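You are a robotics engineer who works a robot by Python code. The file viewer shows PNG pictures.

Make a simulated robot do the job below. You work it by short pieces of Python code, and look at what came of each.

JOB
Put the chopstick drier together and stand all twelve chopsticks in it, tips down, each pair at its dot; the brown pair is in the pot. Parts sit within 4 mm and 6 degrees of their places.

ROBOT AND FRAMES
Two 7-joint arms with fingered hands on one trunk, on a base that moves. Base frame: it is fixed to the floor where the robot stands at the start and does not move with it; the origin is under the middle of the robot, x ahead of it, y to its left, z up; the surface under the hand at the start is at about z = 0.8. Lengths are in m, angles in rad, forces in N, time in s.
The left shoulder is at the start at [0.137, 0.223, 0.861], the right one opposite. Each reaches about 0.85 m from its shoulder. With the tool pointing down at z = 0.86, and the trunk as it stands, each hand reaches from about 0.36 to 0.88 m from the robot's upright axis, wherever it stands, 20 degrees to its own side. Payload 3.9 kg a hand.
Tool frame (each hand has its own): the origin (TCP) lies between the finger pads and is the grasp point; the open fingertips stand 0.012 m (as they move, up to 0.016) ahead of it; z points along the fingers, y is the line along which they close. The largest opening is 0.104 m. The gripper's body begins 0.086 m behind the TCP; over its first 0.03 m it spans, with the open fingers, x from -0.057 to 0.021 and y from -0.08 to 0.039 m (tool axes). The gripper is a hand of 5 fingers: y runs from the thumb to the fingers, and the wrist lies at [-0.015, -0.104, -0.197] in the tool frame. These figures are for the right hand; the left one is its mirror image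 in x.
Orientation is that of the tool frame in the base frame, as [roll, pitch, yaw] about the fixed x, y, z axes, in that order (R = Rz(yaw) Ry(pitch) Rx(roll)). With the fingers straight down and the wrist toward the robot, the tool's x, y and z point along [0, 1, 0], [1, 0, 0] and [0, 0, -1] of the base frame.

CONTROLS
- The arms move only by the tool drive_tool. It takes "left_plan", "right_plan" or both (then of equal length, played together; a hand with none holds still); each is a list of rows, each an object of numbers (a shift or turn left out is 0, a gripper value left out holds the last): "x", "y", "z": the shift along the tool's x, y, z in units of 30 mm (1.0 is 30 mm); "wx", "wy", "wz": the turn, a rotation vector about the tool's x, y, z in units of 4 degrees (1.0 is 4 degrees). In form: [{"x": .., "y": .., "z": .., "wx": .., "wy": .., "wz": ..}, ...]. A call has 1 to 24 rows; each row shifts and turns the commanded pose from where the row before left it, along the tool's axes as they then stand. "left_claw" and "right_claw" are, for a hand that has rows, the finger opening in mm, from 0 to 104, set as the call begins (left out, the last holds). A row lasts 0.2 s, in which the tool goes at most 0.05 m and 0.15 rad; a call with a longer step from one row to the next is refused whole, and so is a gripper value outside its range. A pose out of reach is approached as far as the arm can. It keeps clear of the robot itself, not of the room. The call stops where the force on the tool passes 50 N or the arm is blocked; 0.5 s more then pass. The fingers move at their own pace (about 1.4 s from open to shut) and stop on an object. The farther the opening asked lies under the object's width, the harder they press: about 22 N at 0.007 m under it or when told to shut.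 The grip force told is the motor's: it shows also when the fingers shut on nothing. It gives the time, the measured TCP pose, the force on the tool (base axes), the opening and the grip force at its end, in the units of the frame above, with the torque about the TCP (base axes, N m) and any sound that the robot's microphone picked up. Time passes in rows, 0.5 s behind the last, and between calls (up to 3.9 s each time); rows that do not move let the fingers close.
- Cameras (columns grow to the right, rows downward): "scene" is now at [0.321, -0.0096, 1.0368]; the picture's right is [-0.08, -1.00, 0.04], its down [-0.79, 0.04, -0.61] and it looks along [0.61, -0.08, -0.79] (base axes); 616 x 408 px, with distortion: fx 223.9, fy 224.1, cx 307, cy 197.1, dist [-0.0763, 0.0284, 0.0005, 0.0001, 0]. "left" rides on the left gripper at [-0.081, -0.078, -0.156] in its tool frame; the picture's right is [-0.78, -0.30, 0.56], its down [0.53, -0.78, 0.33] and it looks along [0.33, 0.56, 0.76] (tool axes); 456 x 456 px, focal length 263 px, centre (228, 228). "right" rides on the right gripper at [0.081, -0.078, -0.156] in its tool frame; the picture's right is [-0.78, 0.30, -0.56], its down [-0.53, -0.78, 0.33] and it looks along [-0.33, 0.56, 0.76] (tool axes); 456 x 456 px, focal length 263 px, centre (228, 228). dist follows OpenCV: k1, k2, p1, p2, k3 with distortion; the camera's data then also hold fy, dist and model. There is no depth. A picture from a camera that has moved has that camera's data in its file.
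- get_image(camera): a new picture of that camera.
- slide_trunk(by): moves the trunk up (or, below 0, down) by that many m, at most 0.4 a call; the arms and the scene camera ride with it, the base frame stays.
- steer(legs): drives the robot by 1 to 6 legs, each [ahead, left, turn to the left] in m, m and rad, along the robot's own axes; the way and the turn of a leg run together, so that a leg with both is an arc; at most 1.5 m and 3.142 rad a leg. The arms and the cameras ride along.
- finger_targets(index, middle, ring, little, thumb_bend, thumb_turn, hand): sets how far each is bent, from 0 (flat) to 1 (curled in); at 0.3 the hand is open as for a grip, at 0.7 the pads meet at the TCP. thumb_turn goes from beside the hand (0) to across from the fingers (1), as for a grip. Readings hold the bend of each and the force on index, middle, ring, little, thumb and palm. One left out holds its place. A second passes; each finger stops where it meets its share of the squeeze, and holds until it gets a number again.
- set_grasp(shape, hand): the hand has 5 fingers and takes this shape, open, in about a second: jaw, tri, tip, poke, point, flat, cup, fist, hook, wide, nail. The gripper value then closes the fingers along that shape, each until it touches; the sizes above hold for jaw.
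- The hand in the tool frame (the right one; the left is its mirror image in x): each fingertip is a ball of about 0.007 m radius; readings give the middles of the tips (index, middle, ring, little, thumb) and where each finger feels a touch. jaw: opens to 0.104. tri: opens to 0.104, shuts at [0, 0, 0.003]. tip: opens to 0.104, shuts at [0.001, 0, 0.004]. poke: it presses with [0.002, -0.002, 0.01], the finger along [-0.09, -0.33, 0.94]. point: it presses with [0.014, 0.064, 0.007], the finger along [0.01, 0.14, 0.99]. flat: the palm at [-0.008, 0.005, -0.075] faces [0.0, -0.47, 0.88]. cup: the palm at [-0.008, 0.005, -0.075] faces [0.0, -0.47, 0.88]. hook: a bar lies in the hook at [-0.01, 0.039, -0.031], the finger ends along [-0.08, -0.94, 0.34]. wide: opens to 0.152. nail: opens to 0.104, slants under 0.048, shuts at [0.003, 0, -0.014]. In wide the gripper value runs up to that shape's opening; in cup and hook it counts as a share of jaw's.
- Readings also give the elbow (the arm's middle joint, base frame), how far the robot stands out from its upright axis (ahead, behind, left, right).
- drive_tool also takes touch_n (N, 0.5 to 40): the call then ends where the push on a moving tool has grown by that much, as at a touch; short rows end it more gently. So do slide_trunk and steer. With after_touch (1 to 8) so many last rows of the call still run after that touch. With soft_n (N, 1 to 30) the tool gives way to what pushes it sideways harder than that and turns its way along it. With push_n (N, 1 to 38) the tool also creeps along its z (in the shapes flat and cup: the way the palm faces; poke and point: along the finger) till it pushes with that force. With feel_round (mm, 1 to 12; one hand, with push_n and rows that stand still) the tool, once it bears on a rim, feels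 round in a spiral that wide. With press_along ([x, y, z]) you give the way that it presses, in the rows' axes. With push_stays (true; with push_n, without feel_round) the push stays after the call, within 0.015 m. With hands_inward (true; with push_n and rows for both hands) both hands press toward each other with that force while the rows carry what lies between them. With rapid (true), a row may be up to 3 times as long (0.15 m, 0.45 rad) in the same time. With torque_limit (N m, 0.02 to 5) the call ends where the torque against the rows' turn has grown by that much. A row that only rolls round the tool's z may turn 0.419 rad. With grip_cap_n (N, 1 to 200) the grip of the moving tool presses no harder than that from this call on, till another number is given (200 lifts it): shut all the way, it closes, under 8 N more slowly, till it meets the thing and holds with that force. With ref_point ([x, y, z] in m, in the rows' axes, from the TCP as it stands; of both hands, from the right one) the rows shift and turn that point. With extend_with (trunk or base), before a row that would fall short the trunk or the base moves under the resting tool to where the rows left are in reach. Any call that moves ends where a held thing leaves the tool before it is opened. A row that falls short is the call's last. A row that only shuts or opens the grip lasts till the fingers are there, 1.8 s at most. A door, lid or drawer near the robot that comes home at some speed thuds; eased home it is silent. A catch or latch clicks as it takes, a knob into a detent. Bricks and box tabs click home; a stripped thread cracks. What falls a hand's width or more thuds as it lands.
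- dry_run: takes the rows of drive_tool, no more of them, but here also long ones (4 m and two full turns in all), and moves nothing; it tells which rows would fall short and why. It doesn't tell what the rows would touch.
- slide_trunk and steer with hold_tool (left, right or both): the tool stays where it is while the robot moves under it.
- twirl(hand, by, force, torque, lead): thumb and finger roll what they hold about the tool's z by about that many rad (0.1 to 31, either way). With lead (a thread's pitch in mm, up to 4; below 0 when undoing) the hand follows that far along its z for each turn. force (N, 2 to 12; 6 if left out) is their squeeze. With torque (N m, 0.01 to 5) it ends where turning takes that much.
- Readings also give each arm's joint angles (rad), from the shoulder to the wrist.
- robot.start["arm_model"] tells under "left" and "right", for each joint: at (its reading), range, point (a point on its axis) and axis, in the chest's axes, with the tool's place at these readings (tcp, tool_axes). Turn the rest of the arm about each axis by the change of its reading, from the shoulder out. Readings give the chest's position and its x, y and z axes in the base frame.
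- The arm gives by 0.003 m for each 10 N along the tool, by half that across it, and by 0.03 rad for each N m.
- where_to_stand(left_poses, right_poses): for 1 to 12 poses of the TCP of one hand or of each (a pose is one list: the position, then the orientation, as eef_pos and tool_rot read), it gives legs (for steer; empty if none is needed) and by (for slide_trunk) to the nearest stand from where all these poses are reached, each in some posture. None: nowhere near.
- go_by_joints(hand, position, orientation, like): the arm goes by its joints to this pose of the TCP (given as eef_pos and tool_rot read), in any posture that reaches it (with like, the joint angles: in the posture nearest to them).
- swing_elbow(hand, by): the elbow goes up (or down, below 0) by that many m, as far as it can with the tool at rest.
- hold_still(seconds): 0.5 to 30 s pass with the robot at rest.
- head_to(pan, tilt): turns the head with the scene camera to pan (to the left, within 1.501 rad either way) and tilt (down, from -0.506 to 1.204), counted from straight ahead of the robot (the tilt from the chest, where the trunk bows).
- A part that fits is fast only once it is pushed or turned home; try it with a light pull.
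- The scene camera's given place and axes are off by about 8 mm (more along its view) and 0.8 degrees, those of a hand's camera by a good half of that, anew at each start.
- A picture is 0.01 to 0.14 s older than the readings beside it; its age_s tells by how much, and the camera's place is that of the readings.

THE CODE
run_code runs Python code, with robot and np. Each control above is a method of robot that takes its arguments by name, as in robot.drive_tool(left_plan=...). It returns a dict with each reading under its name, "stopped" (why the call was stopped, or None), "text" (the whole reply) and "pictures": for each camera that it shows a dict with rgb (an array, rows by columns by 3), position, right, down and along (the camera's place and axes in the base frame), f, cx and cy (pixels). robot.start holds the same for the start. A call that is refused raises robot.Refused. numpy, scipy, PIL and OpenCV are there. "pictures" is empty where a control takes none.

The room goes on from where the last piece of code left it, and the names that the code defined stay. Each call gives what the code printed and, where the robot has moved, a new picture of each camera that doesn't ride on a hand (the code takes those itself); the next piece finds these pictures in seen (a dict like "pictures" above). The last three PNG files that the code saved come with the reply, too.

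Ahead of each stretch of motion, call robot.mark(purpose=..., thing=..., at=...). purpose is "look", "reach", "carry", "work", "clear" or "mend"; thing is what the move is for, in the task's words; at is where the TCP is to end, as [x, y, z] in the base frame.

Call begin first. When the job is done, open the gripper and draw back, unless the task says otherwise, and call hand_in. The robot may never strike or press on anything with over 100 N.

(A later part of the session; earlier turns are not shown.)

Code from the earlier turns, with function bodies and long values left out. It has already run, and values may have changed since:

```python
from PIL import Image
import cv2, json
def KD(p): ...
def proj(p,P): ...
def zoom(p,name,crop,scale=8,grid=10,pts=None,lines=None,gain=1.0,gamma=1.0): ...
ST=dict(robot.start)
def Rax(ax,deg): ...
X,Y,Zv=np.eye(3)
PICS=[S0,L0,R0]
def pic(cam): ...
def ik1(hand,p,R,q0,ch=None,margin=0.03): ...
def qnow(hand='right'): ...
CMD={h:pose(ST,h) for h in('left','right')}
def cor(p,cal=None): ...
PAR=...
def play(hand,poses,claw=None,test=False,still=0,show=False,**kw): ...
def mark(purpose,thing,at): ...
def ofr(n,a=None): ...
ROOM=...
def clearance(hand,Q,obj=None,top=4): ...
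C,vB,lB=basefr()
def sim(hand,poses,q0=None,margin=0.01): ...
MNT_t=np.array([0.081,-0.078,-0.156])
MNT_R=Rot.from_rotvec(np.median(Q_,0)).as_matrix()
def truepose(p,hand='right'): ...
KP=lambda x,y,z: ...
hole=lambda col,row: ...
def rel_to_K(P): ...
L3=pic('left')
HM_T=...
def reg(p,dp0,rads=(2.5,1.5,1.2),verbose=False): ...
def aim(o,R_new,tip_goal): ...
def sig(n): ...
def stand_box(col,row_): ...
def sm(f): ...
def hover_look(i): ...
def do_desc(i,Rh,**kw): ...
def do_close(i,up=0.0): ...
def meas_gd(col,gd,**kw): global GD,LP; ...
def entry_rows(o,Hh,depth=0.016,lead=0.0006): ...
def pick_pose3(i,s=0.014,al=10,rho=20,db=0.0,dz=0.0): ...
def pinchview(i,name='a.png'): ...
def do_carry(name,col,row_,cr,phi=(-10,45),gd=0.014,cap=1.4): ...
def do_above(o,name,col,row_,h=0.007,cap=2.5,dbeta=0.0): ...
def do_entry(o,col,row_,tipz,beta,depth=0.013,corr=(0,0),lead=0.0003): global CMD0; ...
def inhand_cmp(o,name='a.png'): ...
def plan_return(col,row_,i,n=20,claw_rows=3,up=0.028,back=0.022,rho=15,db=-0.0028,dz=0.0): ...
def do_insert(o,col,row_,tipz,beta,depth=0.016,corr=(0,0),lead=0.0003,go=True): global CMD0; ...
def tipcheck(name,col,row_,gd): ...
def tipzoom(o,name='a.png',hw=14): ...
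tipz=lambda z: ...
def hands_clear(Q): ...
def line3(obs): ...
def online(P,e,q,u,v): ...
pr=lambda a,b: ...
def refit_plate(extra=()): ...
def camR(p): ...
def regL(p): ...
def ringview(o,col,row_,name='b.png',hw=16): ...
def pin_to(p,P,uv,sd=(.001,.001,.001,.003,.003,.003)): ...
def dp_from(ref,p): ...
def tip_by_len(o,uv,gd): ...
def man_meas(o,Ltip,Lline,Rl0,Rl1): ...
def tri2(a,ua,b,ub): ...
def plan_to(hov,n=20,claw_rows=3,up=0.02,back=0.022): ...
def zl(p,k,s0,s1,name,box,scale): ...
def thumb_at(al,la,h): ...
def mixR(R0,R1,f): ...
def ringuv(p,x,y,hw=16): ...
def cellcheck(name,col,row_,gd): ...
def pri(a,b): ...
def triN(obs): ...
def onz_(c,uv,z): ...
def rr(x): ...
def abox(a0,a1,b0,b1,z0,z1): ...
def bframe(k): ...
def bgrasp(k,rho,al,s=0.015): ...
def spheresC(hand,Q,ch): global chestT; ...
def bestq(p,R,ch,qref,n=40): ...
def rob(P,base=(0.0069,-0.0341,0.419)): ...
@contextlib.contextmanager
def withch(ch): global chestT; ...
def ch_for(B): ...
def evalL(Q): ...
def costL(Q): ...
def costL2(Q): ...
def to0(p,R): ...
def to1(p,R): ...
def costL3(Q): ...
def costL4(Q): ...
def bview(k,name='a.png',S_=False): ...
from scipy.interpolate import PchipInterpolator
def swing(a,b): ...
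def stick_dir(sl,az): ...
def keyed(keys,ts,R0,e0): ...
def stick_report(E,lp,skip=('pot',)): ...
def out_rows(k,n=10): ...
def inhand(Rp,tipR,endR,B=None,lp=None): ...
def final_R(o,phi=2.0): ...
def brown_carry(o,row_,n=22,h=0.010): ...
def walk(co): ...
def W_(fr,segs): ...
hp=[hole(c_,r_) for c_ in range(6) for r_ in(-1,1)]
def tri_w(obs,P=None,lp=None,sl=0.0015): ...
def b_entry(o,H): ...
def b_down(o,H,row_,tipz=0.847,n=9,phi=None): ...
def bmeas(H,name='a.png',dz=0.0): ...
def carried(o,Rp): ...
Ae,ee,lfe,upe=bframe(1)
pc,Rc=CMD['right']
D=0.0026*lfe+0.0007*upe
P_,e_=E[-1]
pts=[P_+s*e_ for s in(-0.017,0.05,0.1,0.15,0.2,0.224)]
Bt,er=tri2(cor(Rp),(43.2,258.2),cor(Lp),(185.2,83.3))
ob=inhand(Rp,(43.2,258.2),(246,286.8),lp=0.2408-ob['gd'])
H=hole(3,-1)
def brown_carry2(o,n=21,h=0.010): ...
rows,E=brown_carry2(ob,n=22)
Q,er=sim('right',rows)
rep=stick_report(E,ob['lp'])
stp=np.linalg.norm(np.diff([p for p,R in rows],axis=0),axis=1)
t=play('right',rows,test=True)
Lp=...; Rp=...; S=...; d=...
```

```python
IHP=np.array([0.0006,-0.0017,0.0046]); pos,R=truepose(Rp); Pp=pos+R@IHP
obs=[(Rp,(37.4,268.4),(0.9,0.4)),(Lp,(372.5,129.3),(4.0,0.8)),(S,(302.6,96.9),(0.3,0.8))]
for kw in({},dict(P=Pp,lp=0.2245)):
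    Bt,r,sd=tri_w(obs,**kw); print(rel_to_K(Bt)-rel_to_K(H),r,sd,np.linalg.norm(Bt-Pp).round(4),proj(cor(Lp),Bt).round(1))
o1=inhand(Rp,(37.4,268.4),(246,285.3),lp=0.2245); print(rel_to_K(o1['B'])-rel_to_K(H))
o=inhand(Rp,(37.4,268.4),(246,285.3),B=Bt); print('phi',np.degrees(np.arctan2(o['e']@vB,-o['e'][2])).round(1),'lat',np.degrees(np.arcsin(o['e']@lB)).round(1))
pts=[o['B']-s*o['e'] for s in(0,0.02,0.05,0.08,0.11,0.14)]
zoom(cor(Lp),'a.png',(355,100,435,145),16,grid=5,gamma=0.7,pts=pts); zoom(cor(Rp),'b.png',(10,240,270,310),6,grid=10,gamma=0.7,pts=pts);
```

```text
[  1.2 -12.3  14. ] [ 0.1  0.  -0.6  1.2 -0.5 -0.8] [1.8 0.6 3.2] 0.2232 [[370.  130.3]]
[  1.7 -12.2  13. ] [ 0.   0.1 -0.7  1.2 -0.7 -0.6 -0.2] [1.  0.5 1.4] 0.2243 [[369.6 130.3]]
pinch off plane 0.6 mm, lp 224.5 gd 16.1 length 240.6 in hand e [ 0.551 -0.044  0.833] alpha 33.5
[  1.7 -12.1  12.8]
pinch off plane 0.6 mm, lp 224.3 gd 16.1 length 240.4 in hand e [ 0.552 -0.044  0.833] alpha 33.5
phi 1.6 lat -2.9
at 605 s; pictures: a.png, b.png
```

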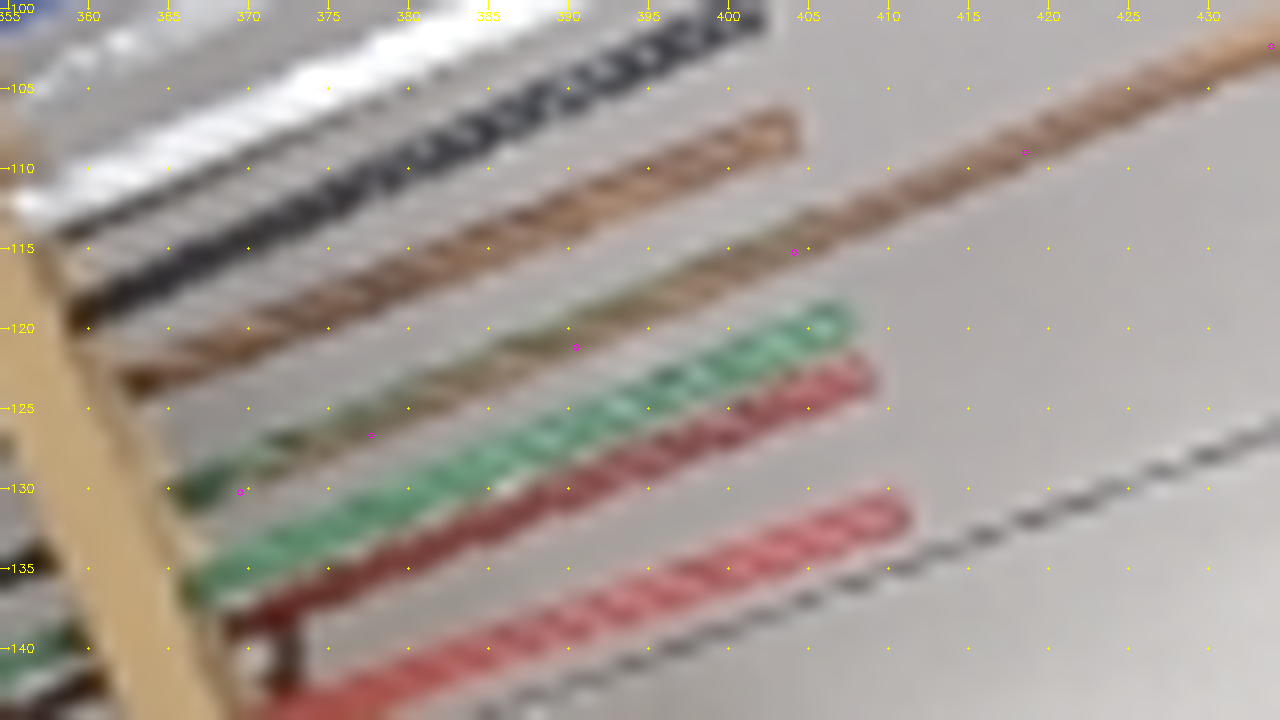

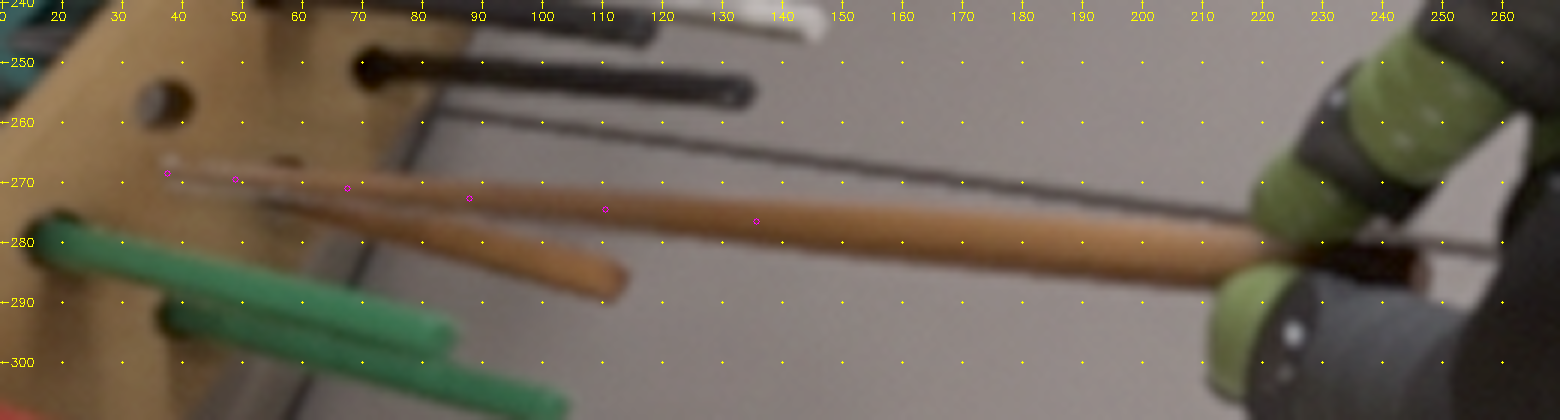

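```python
Rc=CMD['right'][1]; e1=np.sin(np.radians(1.2))*vB-np.cos(np.radians(1.2))*Zv; dR=swing(o['e'],e1); G=H+0.006*Zv
rows=[aim(o,mixR(np.eye(3),dR,f_)@Rc,o['B']+(G-o['B'])*[f_,f_,fz]) for f_,fz in((0.25,0.1),(0.7,0.4),(0.95,0.8),(1,1))]
d=play('right',rows); print(d.get('right_touch'))
Rp,Lp=bmeas(H); o2=carried(o,Rp); print('tip by hand pose',rel_to_K(o2['B'])-rel_to_K(H))
S=pic('scene'); S['masks']=[[(345,0),(410,0),(500,200),(380,200)]]; reg(S,np.zeros(6),(2,1.5,1.2))
zoom(cor(Rp),'a.png',(10,240,70,290),18,grid=5,gamma=0.7,pts=[H+0.0051*(np.cos(t)*vB+np.sin(t)*lB) for t in np.linspace(0,2*np.pi,13)]+[o2['B']])
ims=[]
for p in(Lp,S):
    uv=proj(cor(p),H)[0]; u0,v0=int(uv[0]-18),int(uv[1]-20); ims.append(zoom(cor(p),None,(u0,v0,u0+36,v0+36),20,grid=5,gamma=0.7,pts=[H,o2['B']]))
Image.fromarray(np.hstack(ims)).save('b.png')
```

```text
t 606.2 stopped None pos [ 0.7873 -0.0717  1.198 ] err [-0.0019 -0.0006 -0.0014] rot err [-0.001  0.001 -0.005] F [0.1, -0.5, 0.2] T [-0.04, -0.04, 0.0] open 0.0001 grip 3.7
   q [1.089, 1.0, -0.138, 1.045, 1.204, -1.464, -1.375] elbow [0.4298, -0.2036, 1.2009] ff [5.6, 0.1, 0.0, 0.0, 5.5, 0.0]
   >> right joints allow a turn about the tool's z of: [4.014, -0.698]
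[[0.0011, 0.0023, 0.0045], None, None, None, [0.0008, -0.0051, 0.004]]
tip by hand pose [0.2 0.2 5.1]
at 606 s; pictures: scene, a.png, b.png
```

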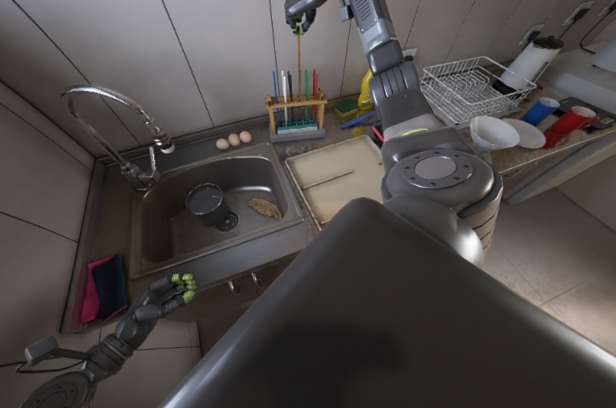

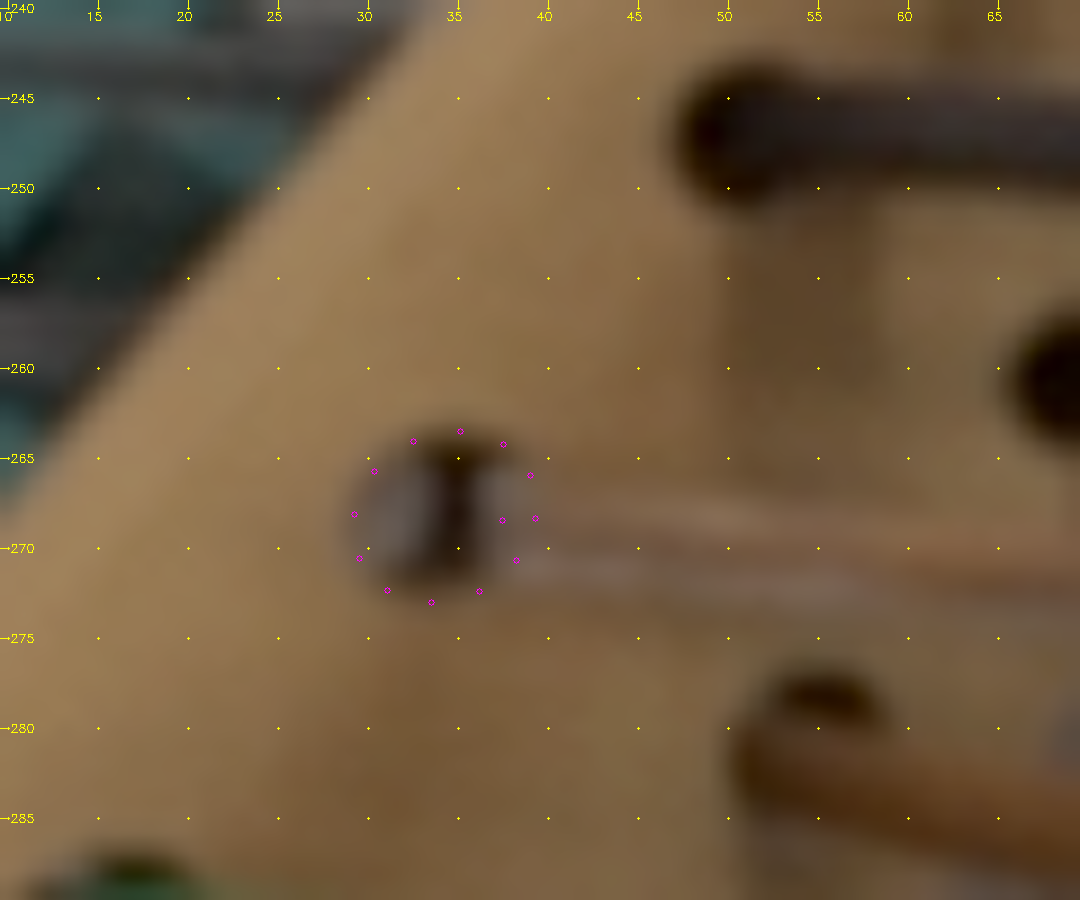

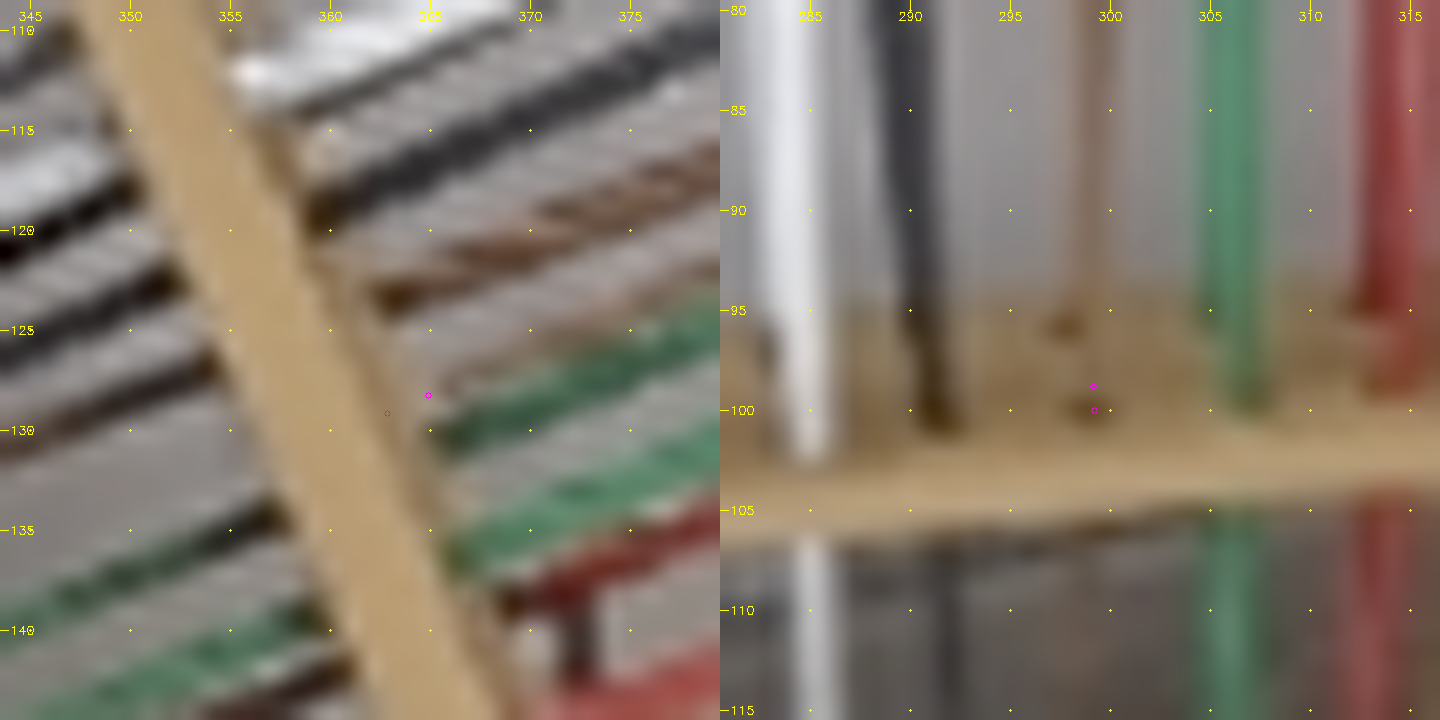

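```python
Rc=CMD['right'][1]; e=o2['e']; Hm=H-0.004*Zv; dv=o2['B']-(Hm+e/e[2]*(o2['B'][2]-Hm[2]))
zs=[0.9685,0.965,0.959,0.949,0.934,0.916,0.898,0.881,0.867,0.857,0.851,0.848]
dn=[aim(o2,Rc,Hm+e/e[2]*(z-Hm[2])+(0.3 if k==0 else 0)*dv) for k,z in enumerate(zs)]
Q,er=sim('right',dn); print(er.max(),np.degrees(np.arctan2(e@vB,-e[2])).round(1),np.degrees(np.arcsin(e@lB)).round(1),dn[-1][0].round(4),clearance('right',Q,None,4))
d=play('right',dn); print(d.get('right_touch'))
Rp,Lp=bmeas(H,dz=-0.11); o3=carried(o2,Rp); print('tip by hand pose',rel_to_K(o3['B']))
zoom(cor(Rp),'b.png',(10,230,270,310),6,grid=10,gamma=0.6,pts=[o3['A']+s*(o3['B']-o3['A']) for s in np.linspace(0,1,9)]);
```

```text
1.451267253205504e-14 1.2 -0.2 [ 0.7914 -0.0717  1.0764] [(0.005, 's2f', 'hand0', 11), (0.009, 's3b', 'hand0', 11), (0.009, 's4f', 'hand0', 11), (0.014, 's2b', 'hand0', 11)]
t 608.9 stopped None pos [ 0.7895 -0.0717  1.0747] err [-0.0019  0.     -0.0017] rot err [-0.001  0.001 -0.005] F [-0.5, -0.7, 1.1] T [0.0, -0.02, 0.02] open 0.0001 grip 3.6
   q [0.721, 0.972, -0.01, 1.089, 1.274, -1.244, -1.466] elbow [0.3983, -0.2204, 1.1439] ff [6.4, 0.0, 0.0, 0.0, 6.4, 0.1]
   >> right joints allow a turn about the tool's z of: [4.363, -1.222]
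[[0.0011, 0.0017, 0.004], None, None, None, [-0.0001, -0.0061, 0.0037]]
tip by hand pose [ -11.7  -14.1 -112. ]
at 609 s; pictures: scene, a.png, b.png
```

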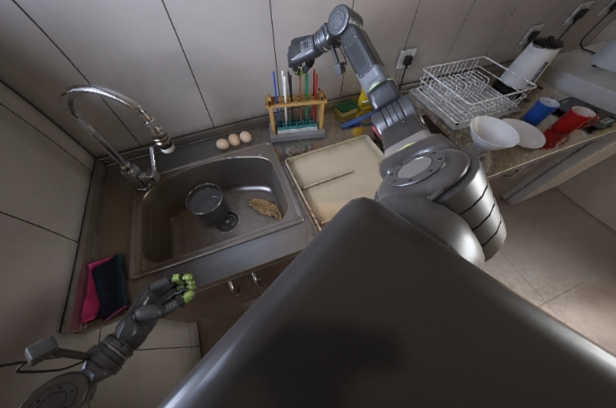

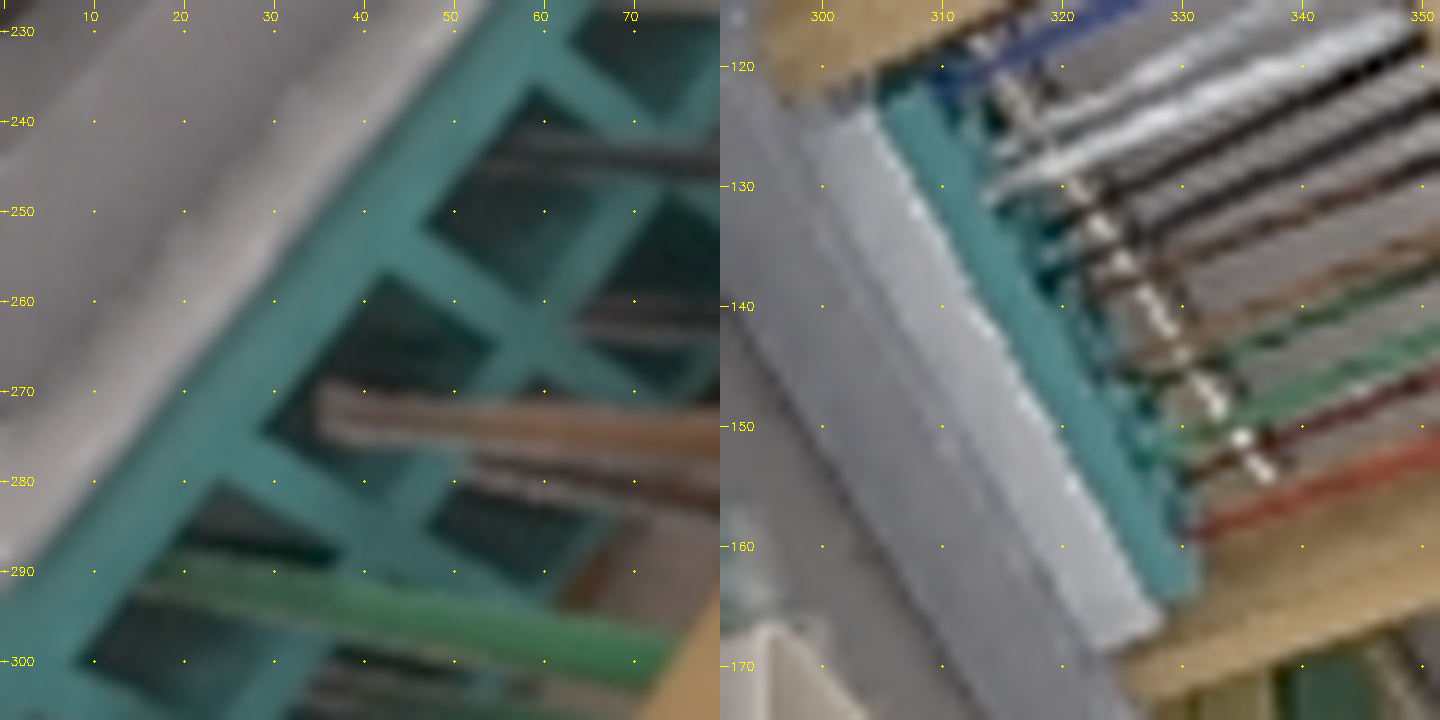

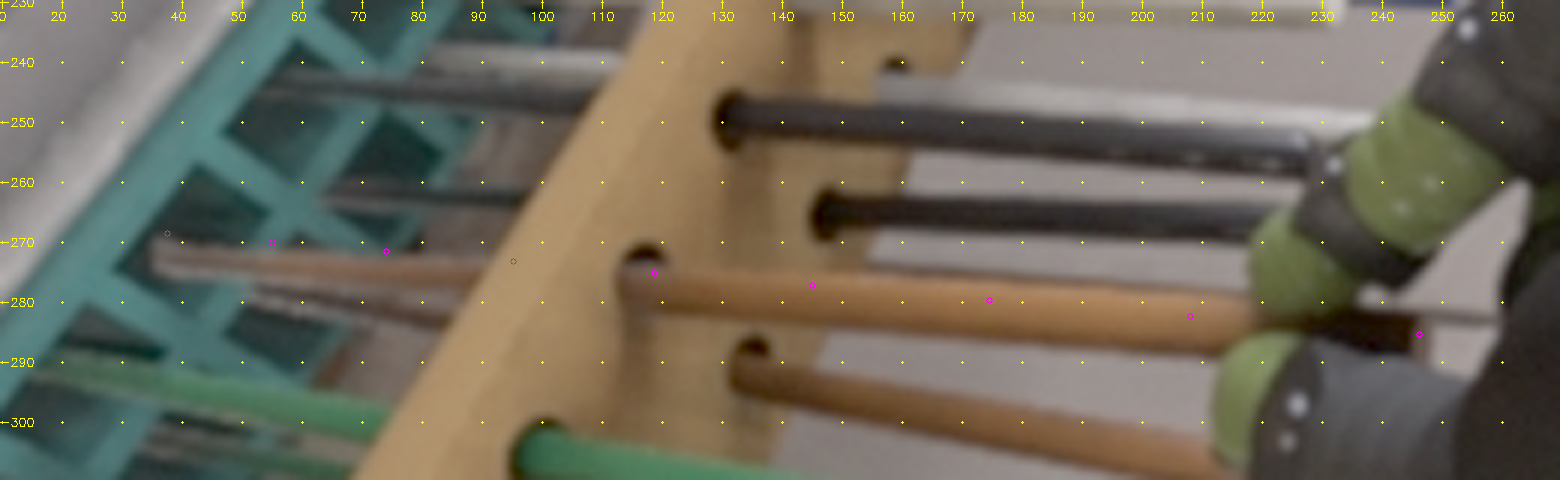

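```python
ROOM['s3f']=stand_box(3,-1)
pc,Rc=CMD['right']; clr=[(pc,Rc)]*3+[(pc+f_*(0.02*Zv-0.022*vB),Rc) for f_ in(0.2,0.55,1.0)]
keyp=np.array([KP(0,0.1,0.015),KP(0,-0.1,0.015),KP(-0.04,0.11,-0.15),KP(-0.04,-0.11,-0.15),KP(0,0.07,0.105),KP(0,-0.07,0.105)])
for pe,db_,yw in(([0.60,-0.14,1.12],0,0),([0.60,-0.14,1.14],10,-10),([0.58,-0.13,1.16],12,-15),([0.56,-0.12,1.14],15,-15)):
    Re=Rax(Zv,yw)@Rax(lB,-db_)@Rc; pe=np.array(pe); c_=pe+Re@MNT_t; w=(keyp-c_)@(Re@MNT_R); q,e_,pts=ik1('right',pe,Re,qnow())
    print(pe,db_,yw,(228+263*w[:,:2]/w[:,2:]).round().astype(int).tolist(),q.round(2),round(e_,4),clearance('right',q,None,1))
```

```text
[ 0.6  -0.14  1.12] 0 0 [[219, 234], [181, 341], [144, 218], [82, 320], [261, 248], [242, 330]] [-0.24  0.98  0.91  1.9   1.43 -1.45 -1.16] 0.0 [(0.172, 's5f', 'hand0', 0)]
[ 0.6  -0.14  1.14] 10 -10 [[190, 198], [151, 304], [107, 175], [47, 284], [232, 216], [210, 296]] [-0.29  0.92  0.95  2.1   1.2  -1.33 -1.  ] 0.0 [(0.179, 's5f', 'hand0', 0)]
[ 0.58 -0.13  1.16] 12 -15 [[179, 191], [143, 296], [96, 168], [43, 278], [219, 210], [199, 288]] [-0.29  0.93  0.97  2.23  1.09 -1.38 -0.82] 0.0 [(0.206, 's5f', 'hand0', 0)]
[ 0.56 -0.12  1.14] 15 -15 [[185, 198], [149, 301], [102, 171], [48, 281], [226, 219], [205, 295]] [-0.38  0.85  0.96  2.35  1.   -1.32 -0.82] 0.0 [(0.203, 'rimR', 'upper1.00', 0)]
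at 609 s; pictures: none, as the robot has not moved
```

```python
Re=Rax(Zv,-15)@Rax(lB,-12)@Rc; pe=np.array([0.58,-0.13,1.16]); s0=clr[-1][0]; n=12
ps=[(s0+sm(k/n)*(pe-s0)+0.012*np.sin(np.pi*k/n)*Zv,mixR(Rc,Re,sm(k/n))) for k in range(1,n+1)]
Q,er=sim('right',clr+ps); print(er.max(),Q[-1].round(2),clearance('right',Q[7:],None,3),hands_clear(Q))
t=play('right',clr+ps,test=True)
if 'every row is in reach' in t:
    mark('clear','brown chopstick',pe); d=play('right',clr,claw=14)
    if not d['stopped']:
        d=play('right',ps[:3]+ps[3:],claw=45)
        Rp=pic('right'); Lp=pic('left'); S=pic('scene')
        zoom(cor(Rp),'a.png',(20,140,260,340),5,grid=0,gamma=0.7)
        zoom(cor(S),'b.png',(250,55,345,150),10,grid=0,gamma=0.7)
        zoom(cor(Lp),'c.png',(280,65,425,195),7,grid=0,gamma=0.7)
```

```text
7.939243079437067e-15 [-0.17  0.88  0.92  2.23  1.06 -1.47 -0.87] [(0.036, 's3f', 'hand0', 0), (0.038, 's4f', 'hand0', 0), (0.041, 's2f', 'hand0', 0)] (0.446, 'upper0.50', 'hand0', 1)
18 rows: every row is in reach
t 611.8 stopped None pos [ 0.767  -0.0701  1.0951] err [-0.0024 -0.0001 -0.0013] rot err [-0.002  0.    -0.005] F [0.6, -0.9, 0.2] T [0.0, -0.01, 0.0] open 0.0146 grip 0.1
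   q [0.641, 1.014, 0.035, 1.236, 1.288, -1.269, -1.363] elbow [0.3881, -0.2362, 1.1402] ff [0.0, 0.0, 0.0, 0.0, 0.1, 0.1]
   >> right joints allow a turn about the tool's z of: [4.712, -1.92]
t 615.4 stopped None pos [ 0.5785 -0.1297  1.1576] err [-0.0015  0.0003 -0.0024] rot err [ 0.006  0.004 -0.006] F [1.1, 0.5, 0.4] T [-0.02, -0.01, -0.01] open 0.044 grip 0.1
   q [-0.159, 0.853, 0.93, 2.246, 1.047, -1.491, -0.878] elbow [0.2622, -0.2988, 1.0634] ff [0.1, 0.0, 0.0, 0.0, 0.1, 0.0]
   >> right joints allow a turn about the tool's z of: [2.094, -4.014]
at 615 s; pictures: scene, a.png, b.png, c.png
```

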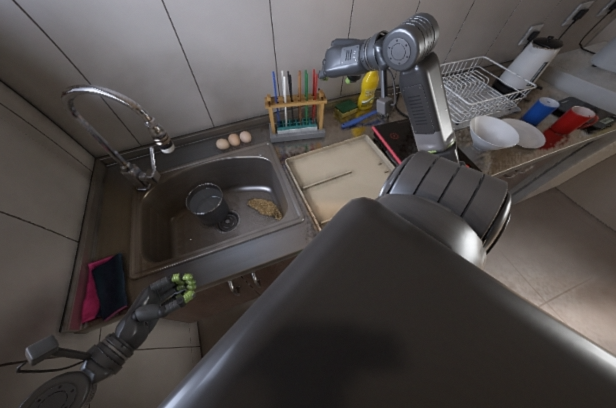

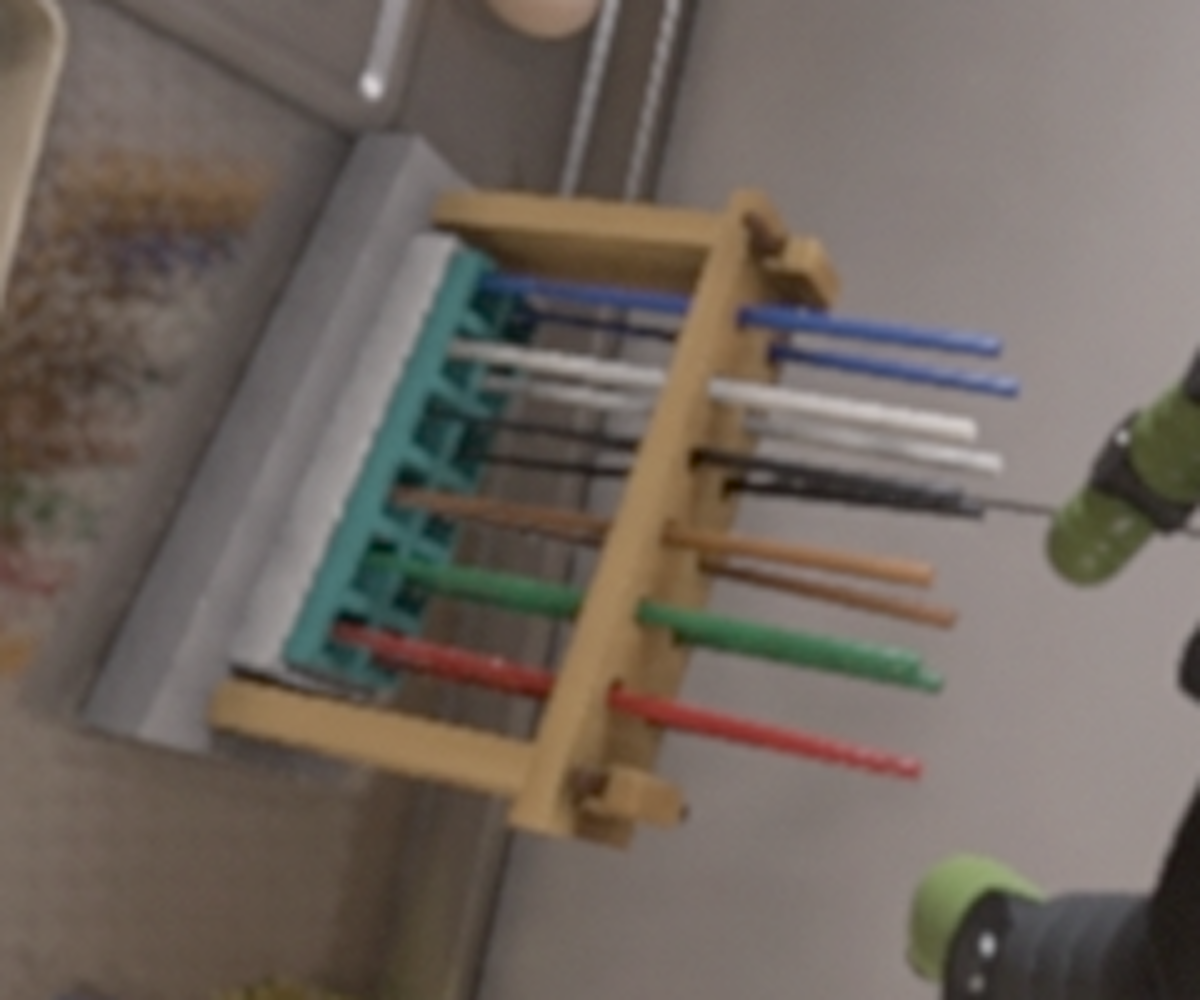

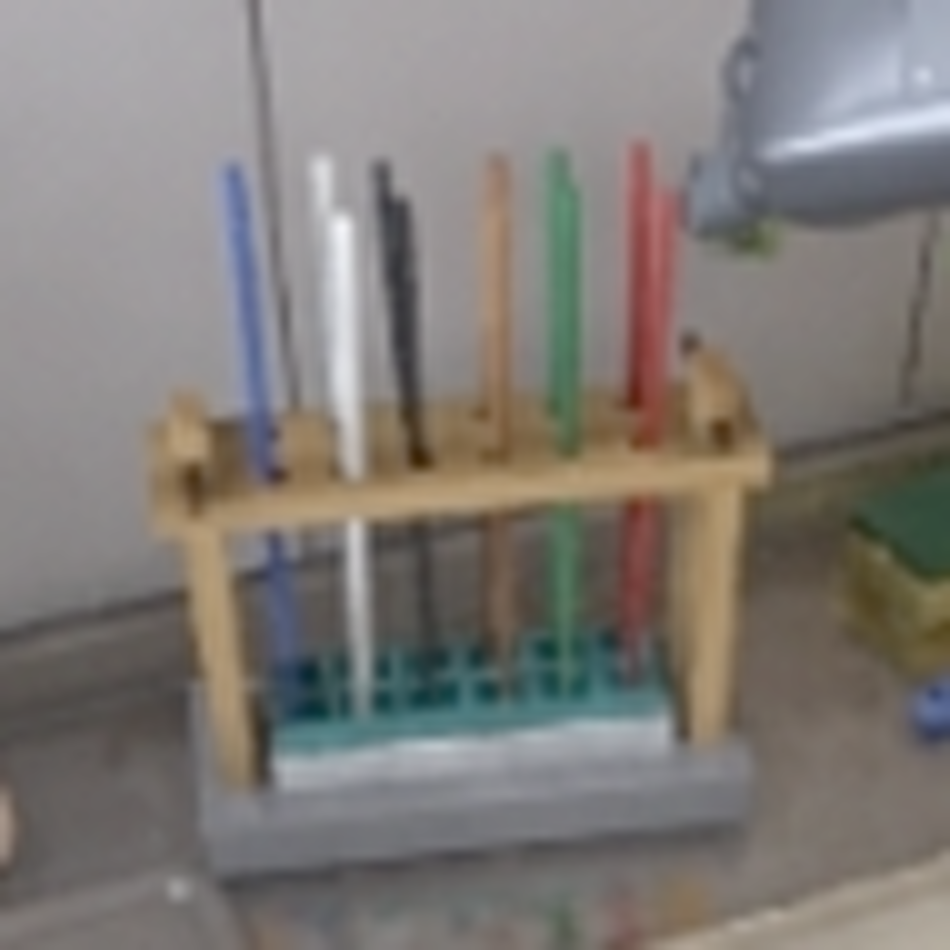

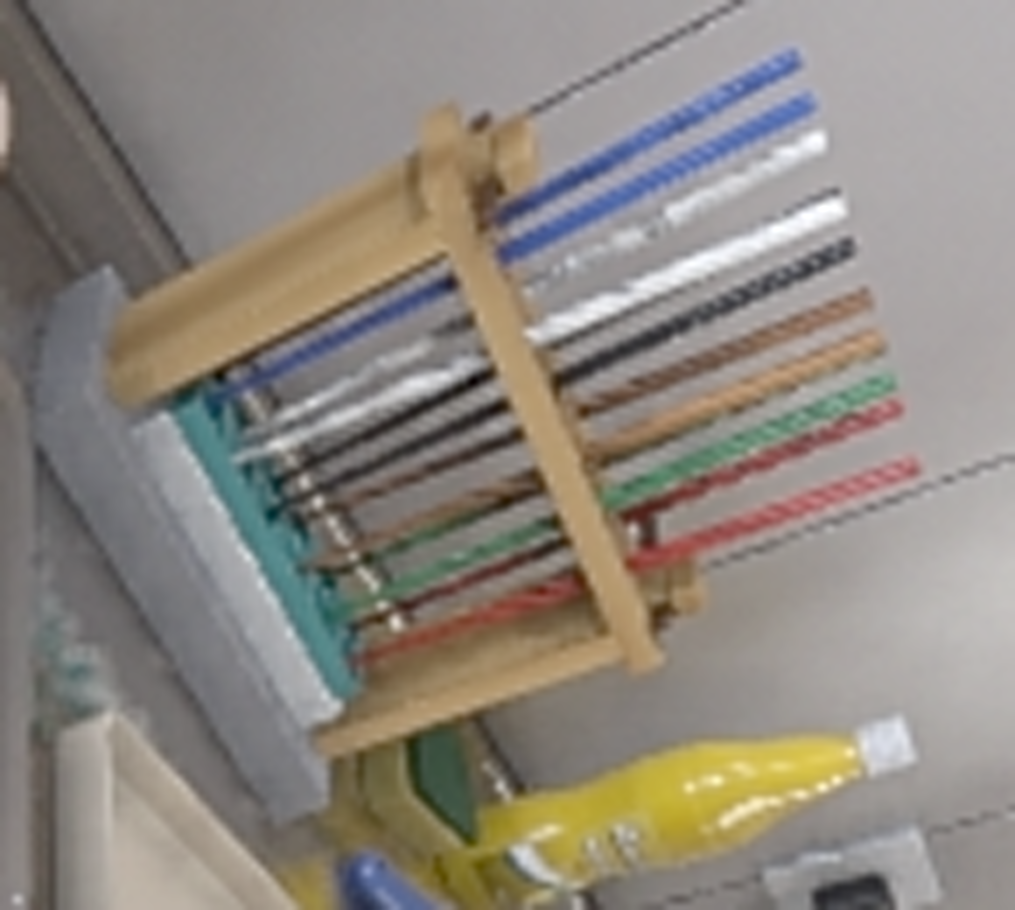

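```python
Rp['masks']=[HM_T]; reg(Rp,np.zeros(6),(3,2,1.2)); Lp['masks']=[L3['masks'][0]]; reg(Lp,np.zeros(6),(2,1.5,1.2)); regS_=S; S['masks']=[[(318,10),(460,10),(500,200),(380,200),(318,85)]]; reg(S,np.zeros(6),(2,1.5,1.2))
print({k:round(float(v),4) for k,v in PAR.items()})
for nm,ur,ul in(('blue f',(999,347),(815,101)),('blue b',(1017,387),(799,58)),('white f',(974,429),(846,206)),('white b',(1000,463),(826,140)),('black f',(963,503),(855,245)),('brown f',(931,575),(884,339)),('brown b',(954,618),(871,298)),('green f',(920,668),(897,381)),('red f',(920,770),(918,466))):
    P,er=tri2(cor(Rp),(20+(ur[0]+.5)/5-.5,140+(ur[1]+.5)/5-.5),cor(Lp),(280+(ul[0]+.5)/7-.5,65+(ul[1]+.5)/7-.5)); print(nm,rel_to_K(P),round(P[2],4),round(er,1))
# the start picture warped onto the present view at counter height
def warp(src,dst,z):
    h,w=dst['rgb'].shape[:2]; K_,D_=KD(dst); uv=np.stack(np.meshgrid(np.arange(0,w,0.5),np.arange(0,h,0.5)),-1).reshape(-1,1,2).astype(np.float64)
    xy=cv2.undistortPoints(uv,K_,D_)[:,0]; dd=np.c_[xy,np.ones(len(xy))]@camR(dst); o_=np.array(dst['position']); t=(z-o_[2])/dd[:,2]; q=proj(src,o_+dd*t[:,None]).reshape(2*h,2*w,2).astype(np.float32); q[(t<0).reshape(2*h,2*w)]=-9
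    return cv2.remap(src['rgb'],q[...,0],q[...,1],cv2.INTER_LINEAR)
Sb=PICS[426]; a=warp(cor(PICS[3]),cor(Sb),0.825); b=cv2.resize(Sb['rgb'],None,fx=2,fy=2)
Image.fromarray(cv2.resize(np.vstack([a[120:540,200:960],b[120:540,200:960]]),None,fx=1.5,fy=1.5)).save('a.png')
kk=[k for k,p in enumerate(PICS) if p['cam']=='scene' and 'st' in p and 525<p['st']['time']<532]; print(kk)
a=warp(cor(PICS[3]),cor(S),0.825); b=cv2.resize(S['rgb'],None,fx=2,fy=2)
Image.fromarray(cv2.resize(np.vstack([a[120:500,320:1040],b[120:500,320:1040]]),None,fx=1.6,fy=1.6)).save('b.png')
```

```text
{'bx': 0.8092, 'by': -0.061, 'bz': 0.8275, 'byaw': -0.0806, 'bL': 0.2324, 'bW': 0.0967, 'bH': 0.0294, 'rL': 0.172, 'rW': 0.0589, 'rD': 0.0076, 'so': 0.0992, 'sw': 0.0145, 'sl': 0.0401, 'tx': 0.8098, 'ty': -0.0611, 'tz': 0.8426, 'tyaw': -0.0721, 'tL': 0.1696, 'tW': 0.0567, 'tH': 0.0238, 'tT': 0.0037, 'gx': 0.8093, 'gy': -0.0613, 'gz': 0.8554, 'gyaw': -0.0752, 'gL': 0.1614, 'gW': 0.0487, 'gH': 0.031, 'troll': 0.0, 'tpitch': 0.0, 'groll': -0.0002, 'gpitch': 0.0025, 'gP': 0.028, 'gT': 0.0059, 'gO': 0.0043, 'otx': 0.6191, 'oty': -0.0763, 'otz': 0.8277, 'otyaw': 0.1424, 'pW': 0.0546, 'pT': 0.0144, 'pH': 0.1244, 'plW': 0.0387, 'plH': 0.0176, 'puW': 0.0314, 'puH': 0.0323, 'phz': 0.0169, 'phH': 0.0086, 'phW': 0.0077, 'kL': 0.2321, 'kW': 0.0554, 'kT': 0.0125, 'kmo': 0.0993, 'kmW': 0.0321, 'kmT': 0.0148, 'kr': 0.0051, 'kP': 0.0281, 'kR': 0.0278, 'P1x': 0.8012, 'P1y': -0.1598, 'P1z': 0.8288, 'P1yaw': 0.0, 'P1roll': 0.0, 'P1pitch': 0.0, 'P2x': 0.8172, 'P2y': 0.0379, 'P2z': 0.8295, 'P2yaw': 0.0, 'P2roll': 0.0, 'P2pitch': 0.0, 'Kx': 0.8085, 'Ky': -0.061, 'Kz': 0.9598, 'Kyaw': 0.0002, 'Kroll': 0.0032, 'Kpitch': -0.0046, 'qL': 0.0743, 'qW0': 0.006, 'qW1': 0.006, 'qH0': 0.006, 'qH1': 0.006, 'Q1x': 0.8173, 'Q1y': 0.0376,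 'Q1z': 0.9699, 'Q1yaw': 0.0, 'Q1roll': 0.0, 'Q1pitch': 0.0, 'Q2x': 0.8036, 'Q2y': -0.1606, 'Q2z': 0.9696, 'Q2yaw': 0.0215, 'Q2roll': -0.0094, 'Q2pitch': -0.0103}
blue f [ -8.2  72.6 103.7] 1.0637 0.0
blue b [ 24.5  72.7 102.6] 1.0628 0.5
white f [-16.3  37.3 104.6] 1.0645 1.2
white b [ 23.2  41.3 103.7] 1.0638 0.7
black f [ -4.4  15.  103.6] 1.0635 0.3
brown f [-19.2 -15.4 104.4] 1.064 0.3
brown b [ 15.6 -19.7 103.8] 1.0636 0.4
green f [ -6.3 -42.7 104.4] 1.064 0.3
red f [-10.  -75.9 108.5] 1.068 10.7
[408]
at 615 s; pictures: a.png, b.png
```

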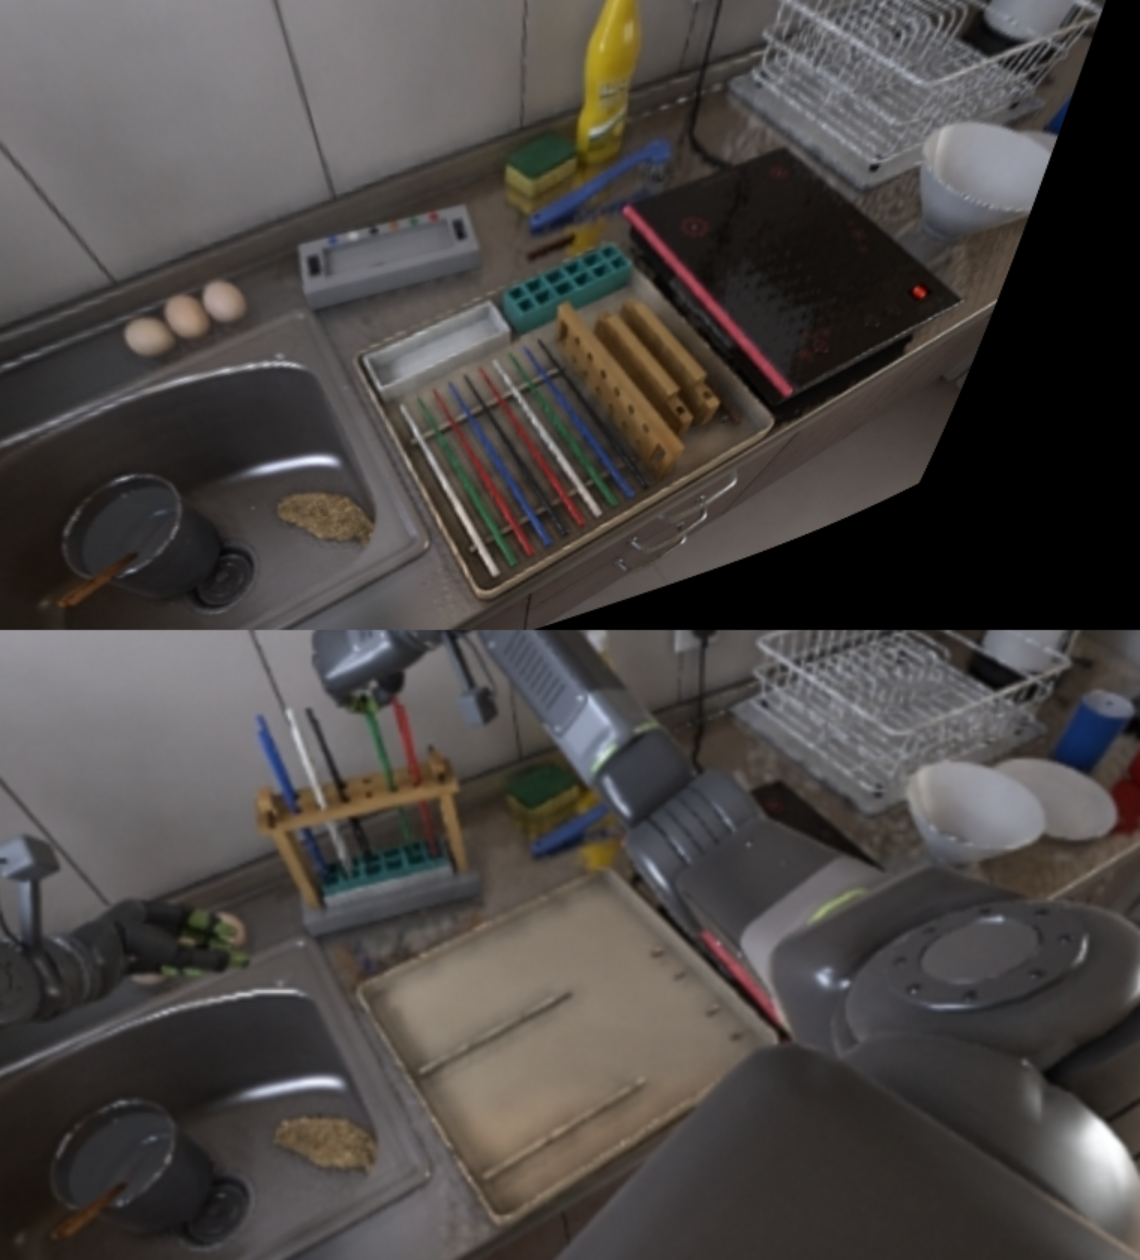

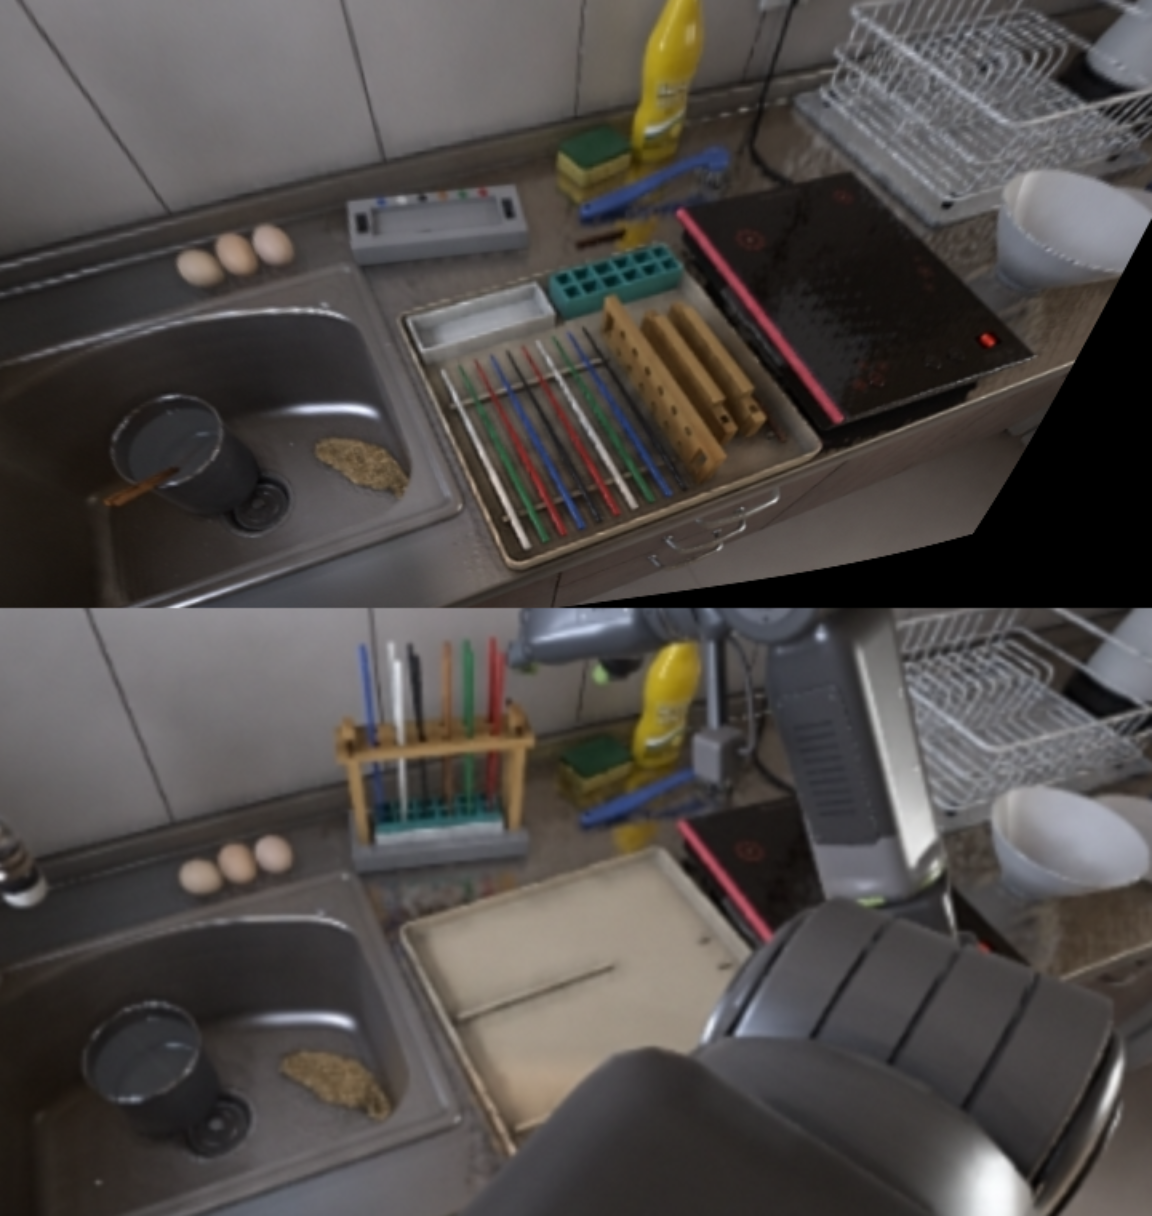

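```python
kLo=[k for k,p in enumerate(PICS) if p['cam']=='left' and 'st' in p and 555<p['st']['time']<557 and 'dp' in p][-1]; Lo=PICS[kLo]
def pegbox(n):
    Rq,tq=ofr(n); cs=np.array([[x,y,z] for x in(-PAR['qL']/2,PAR['qL']/2) for y in(-0.003,0.003) for z in(-0.003,0.003)])@Rq.T+tq
    return [(cs[i],cs[j]) for i in range(8) for j in range(i+1,8) if bin(i^j).count('1')==1],tq
ims=[]
for n,post in(('Q1','P2'),('Q2','P1')):
    ls,tq=pegbox(n); Rk,tk=ofr('K'); print(n,'peg centre from post axis (fwd,left) mm',((Rk.T@(tq-np.array([PAR[post+'x'],PAR[post+'y'],tq[2]])))*1e3).round(1)[:2],'from plate centre',rel_to_K(tq))
    row=[]
    for p in(Lo,Rp):
        uv=proj(cor(p),tq)[0]; hw=26; u0,v0=int(np.clip(uv[0]-hw,0,456-2*hw)),int(uv[1]-hw)
        row+= [zoom(cor(p),None,(u0,v0,u0+2*hw,v0+2*hw),9,grid=0,gamma=0.7,pts=[a for l in ls for a in l]),zoom(cor(p),None,(u0,v0,u0+2*hw,v0+2*hw),9,grid=0,gamma=0.7)]
    ims.append(np.hstack(row))
Image.fromarray(np.vstack(ims)).save('a.png')
zoom(cor(PICS[3]),'b.png',(340,195,490,335),7,grid=0,gamma=0.6);
```

```text
Q1 peg centre from post axis (fwd,left) mm [ 0.1 -0.3] from plate centre [ 0.9 99.1  9.7]
Q2 peg centre from post axis (fwd,left) mm [ 2.5 -0.6] from plate centre [  3.2 -99.6  10.1]
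at 615 s; pictures: a.png, b.png
```

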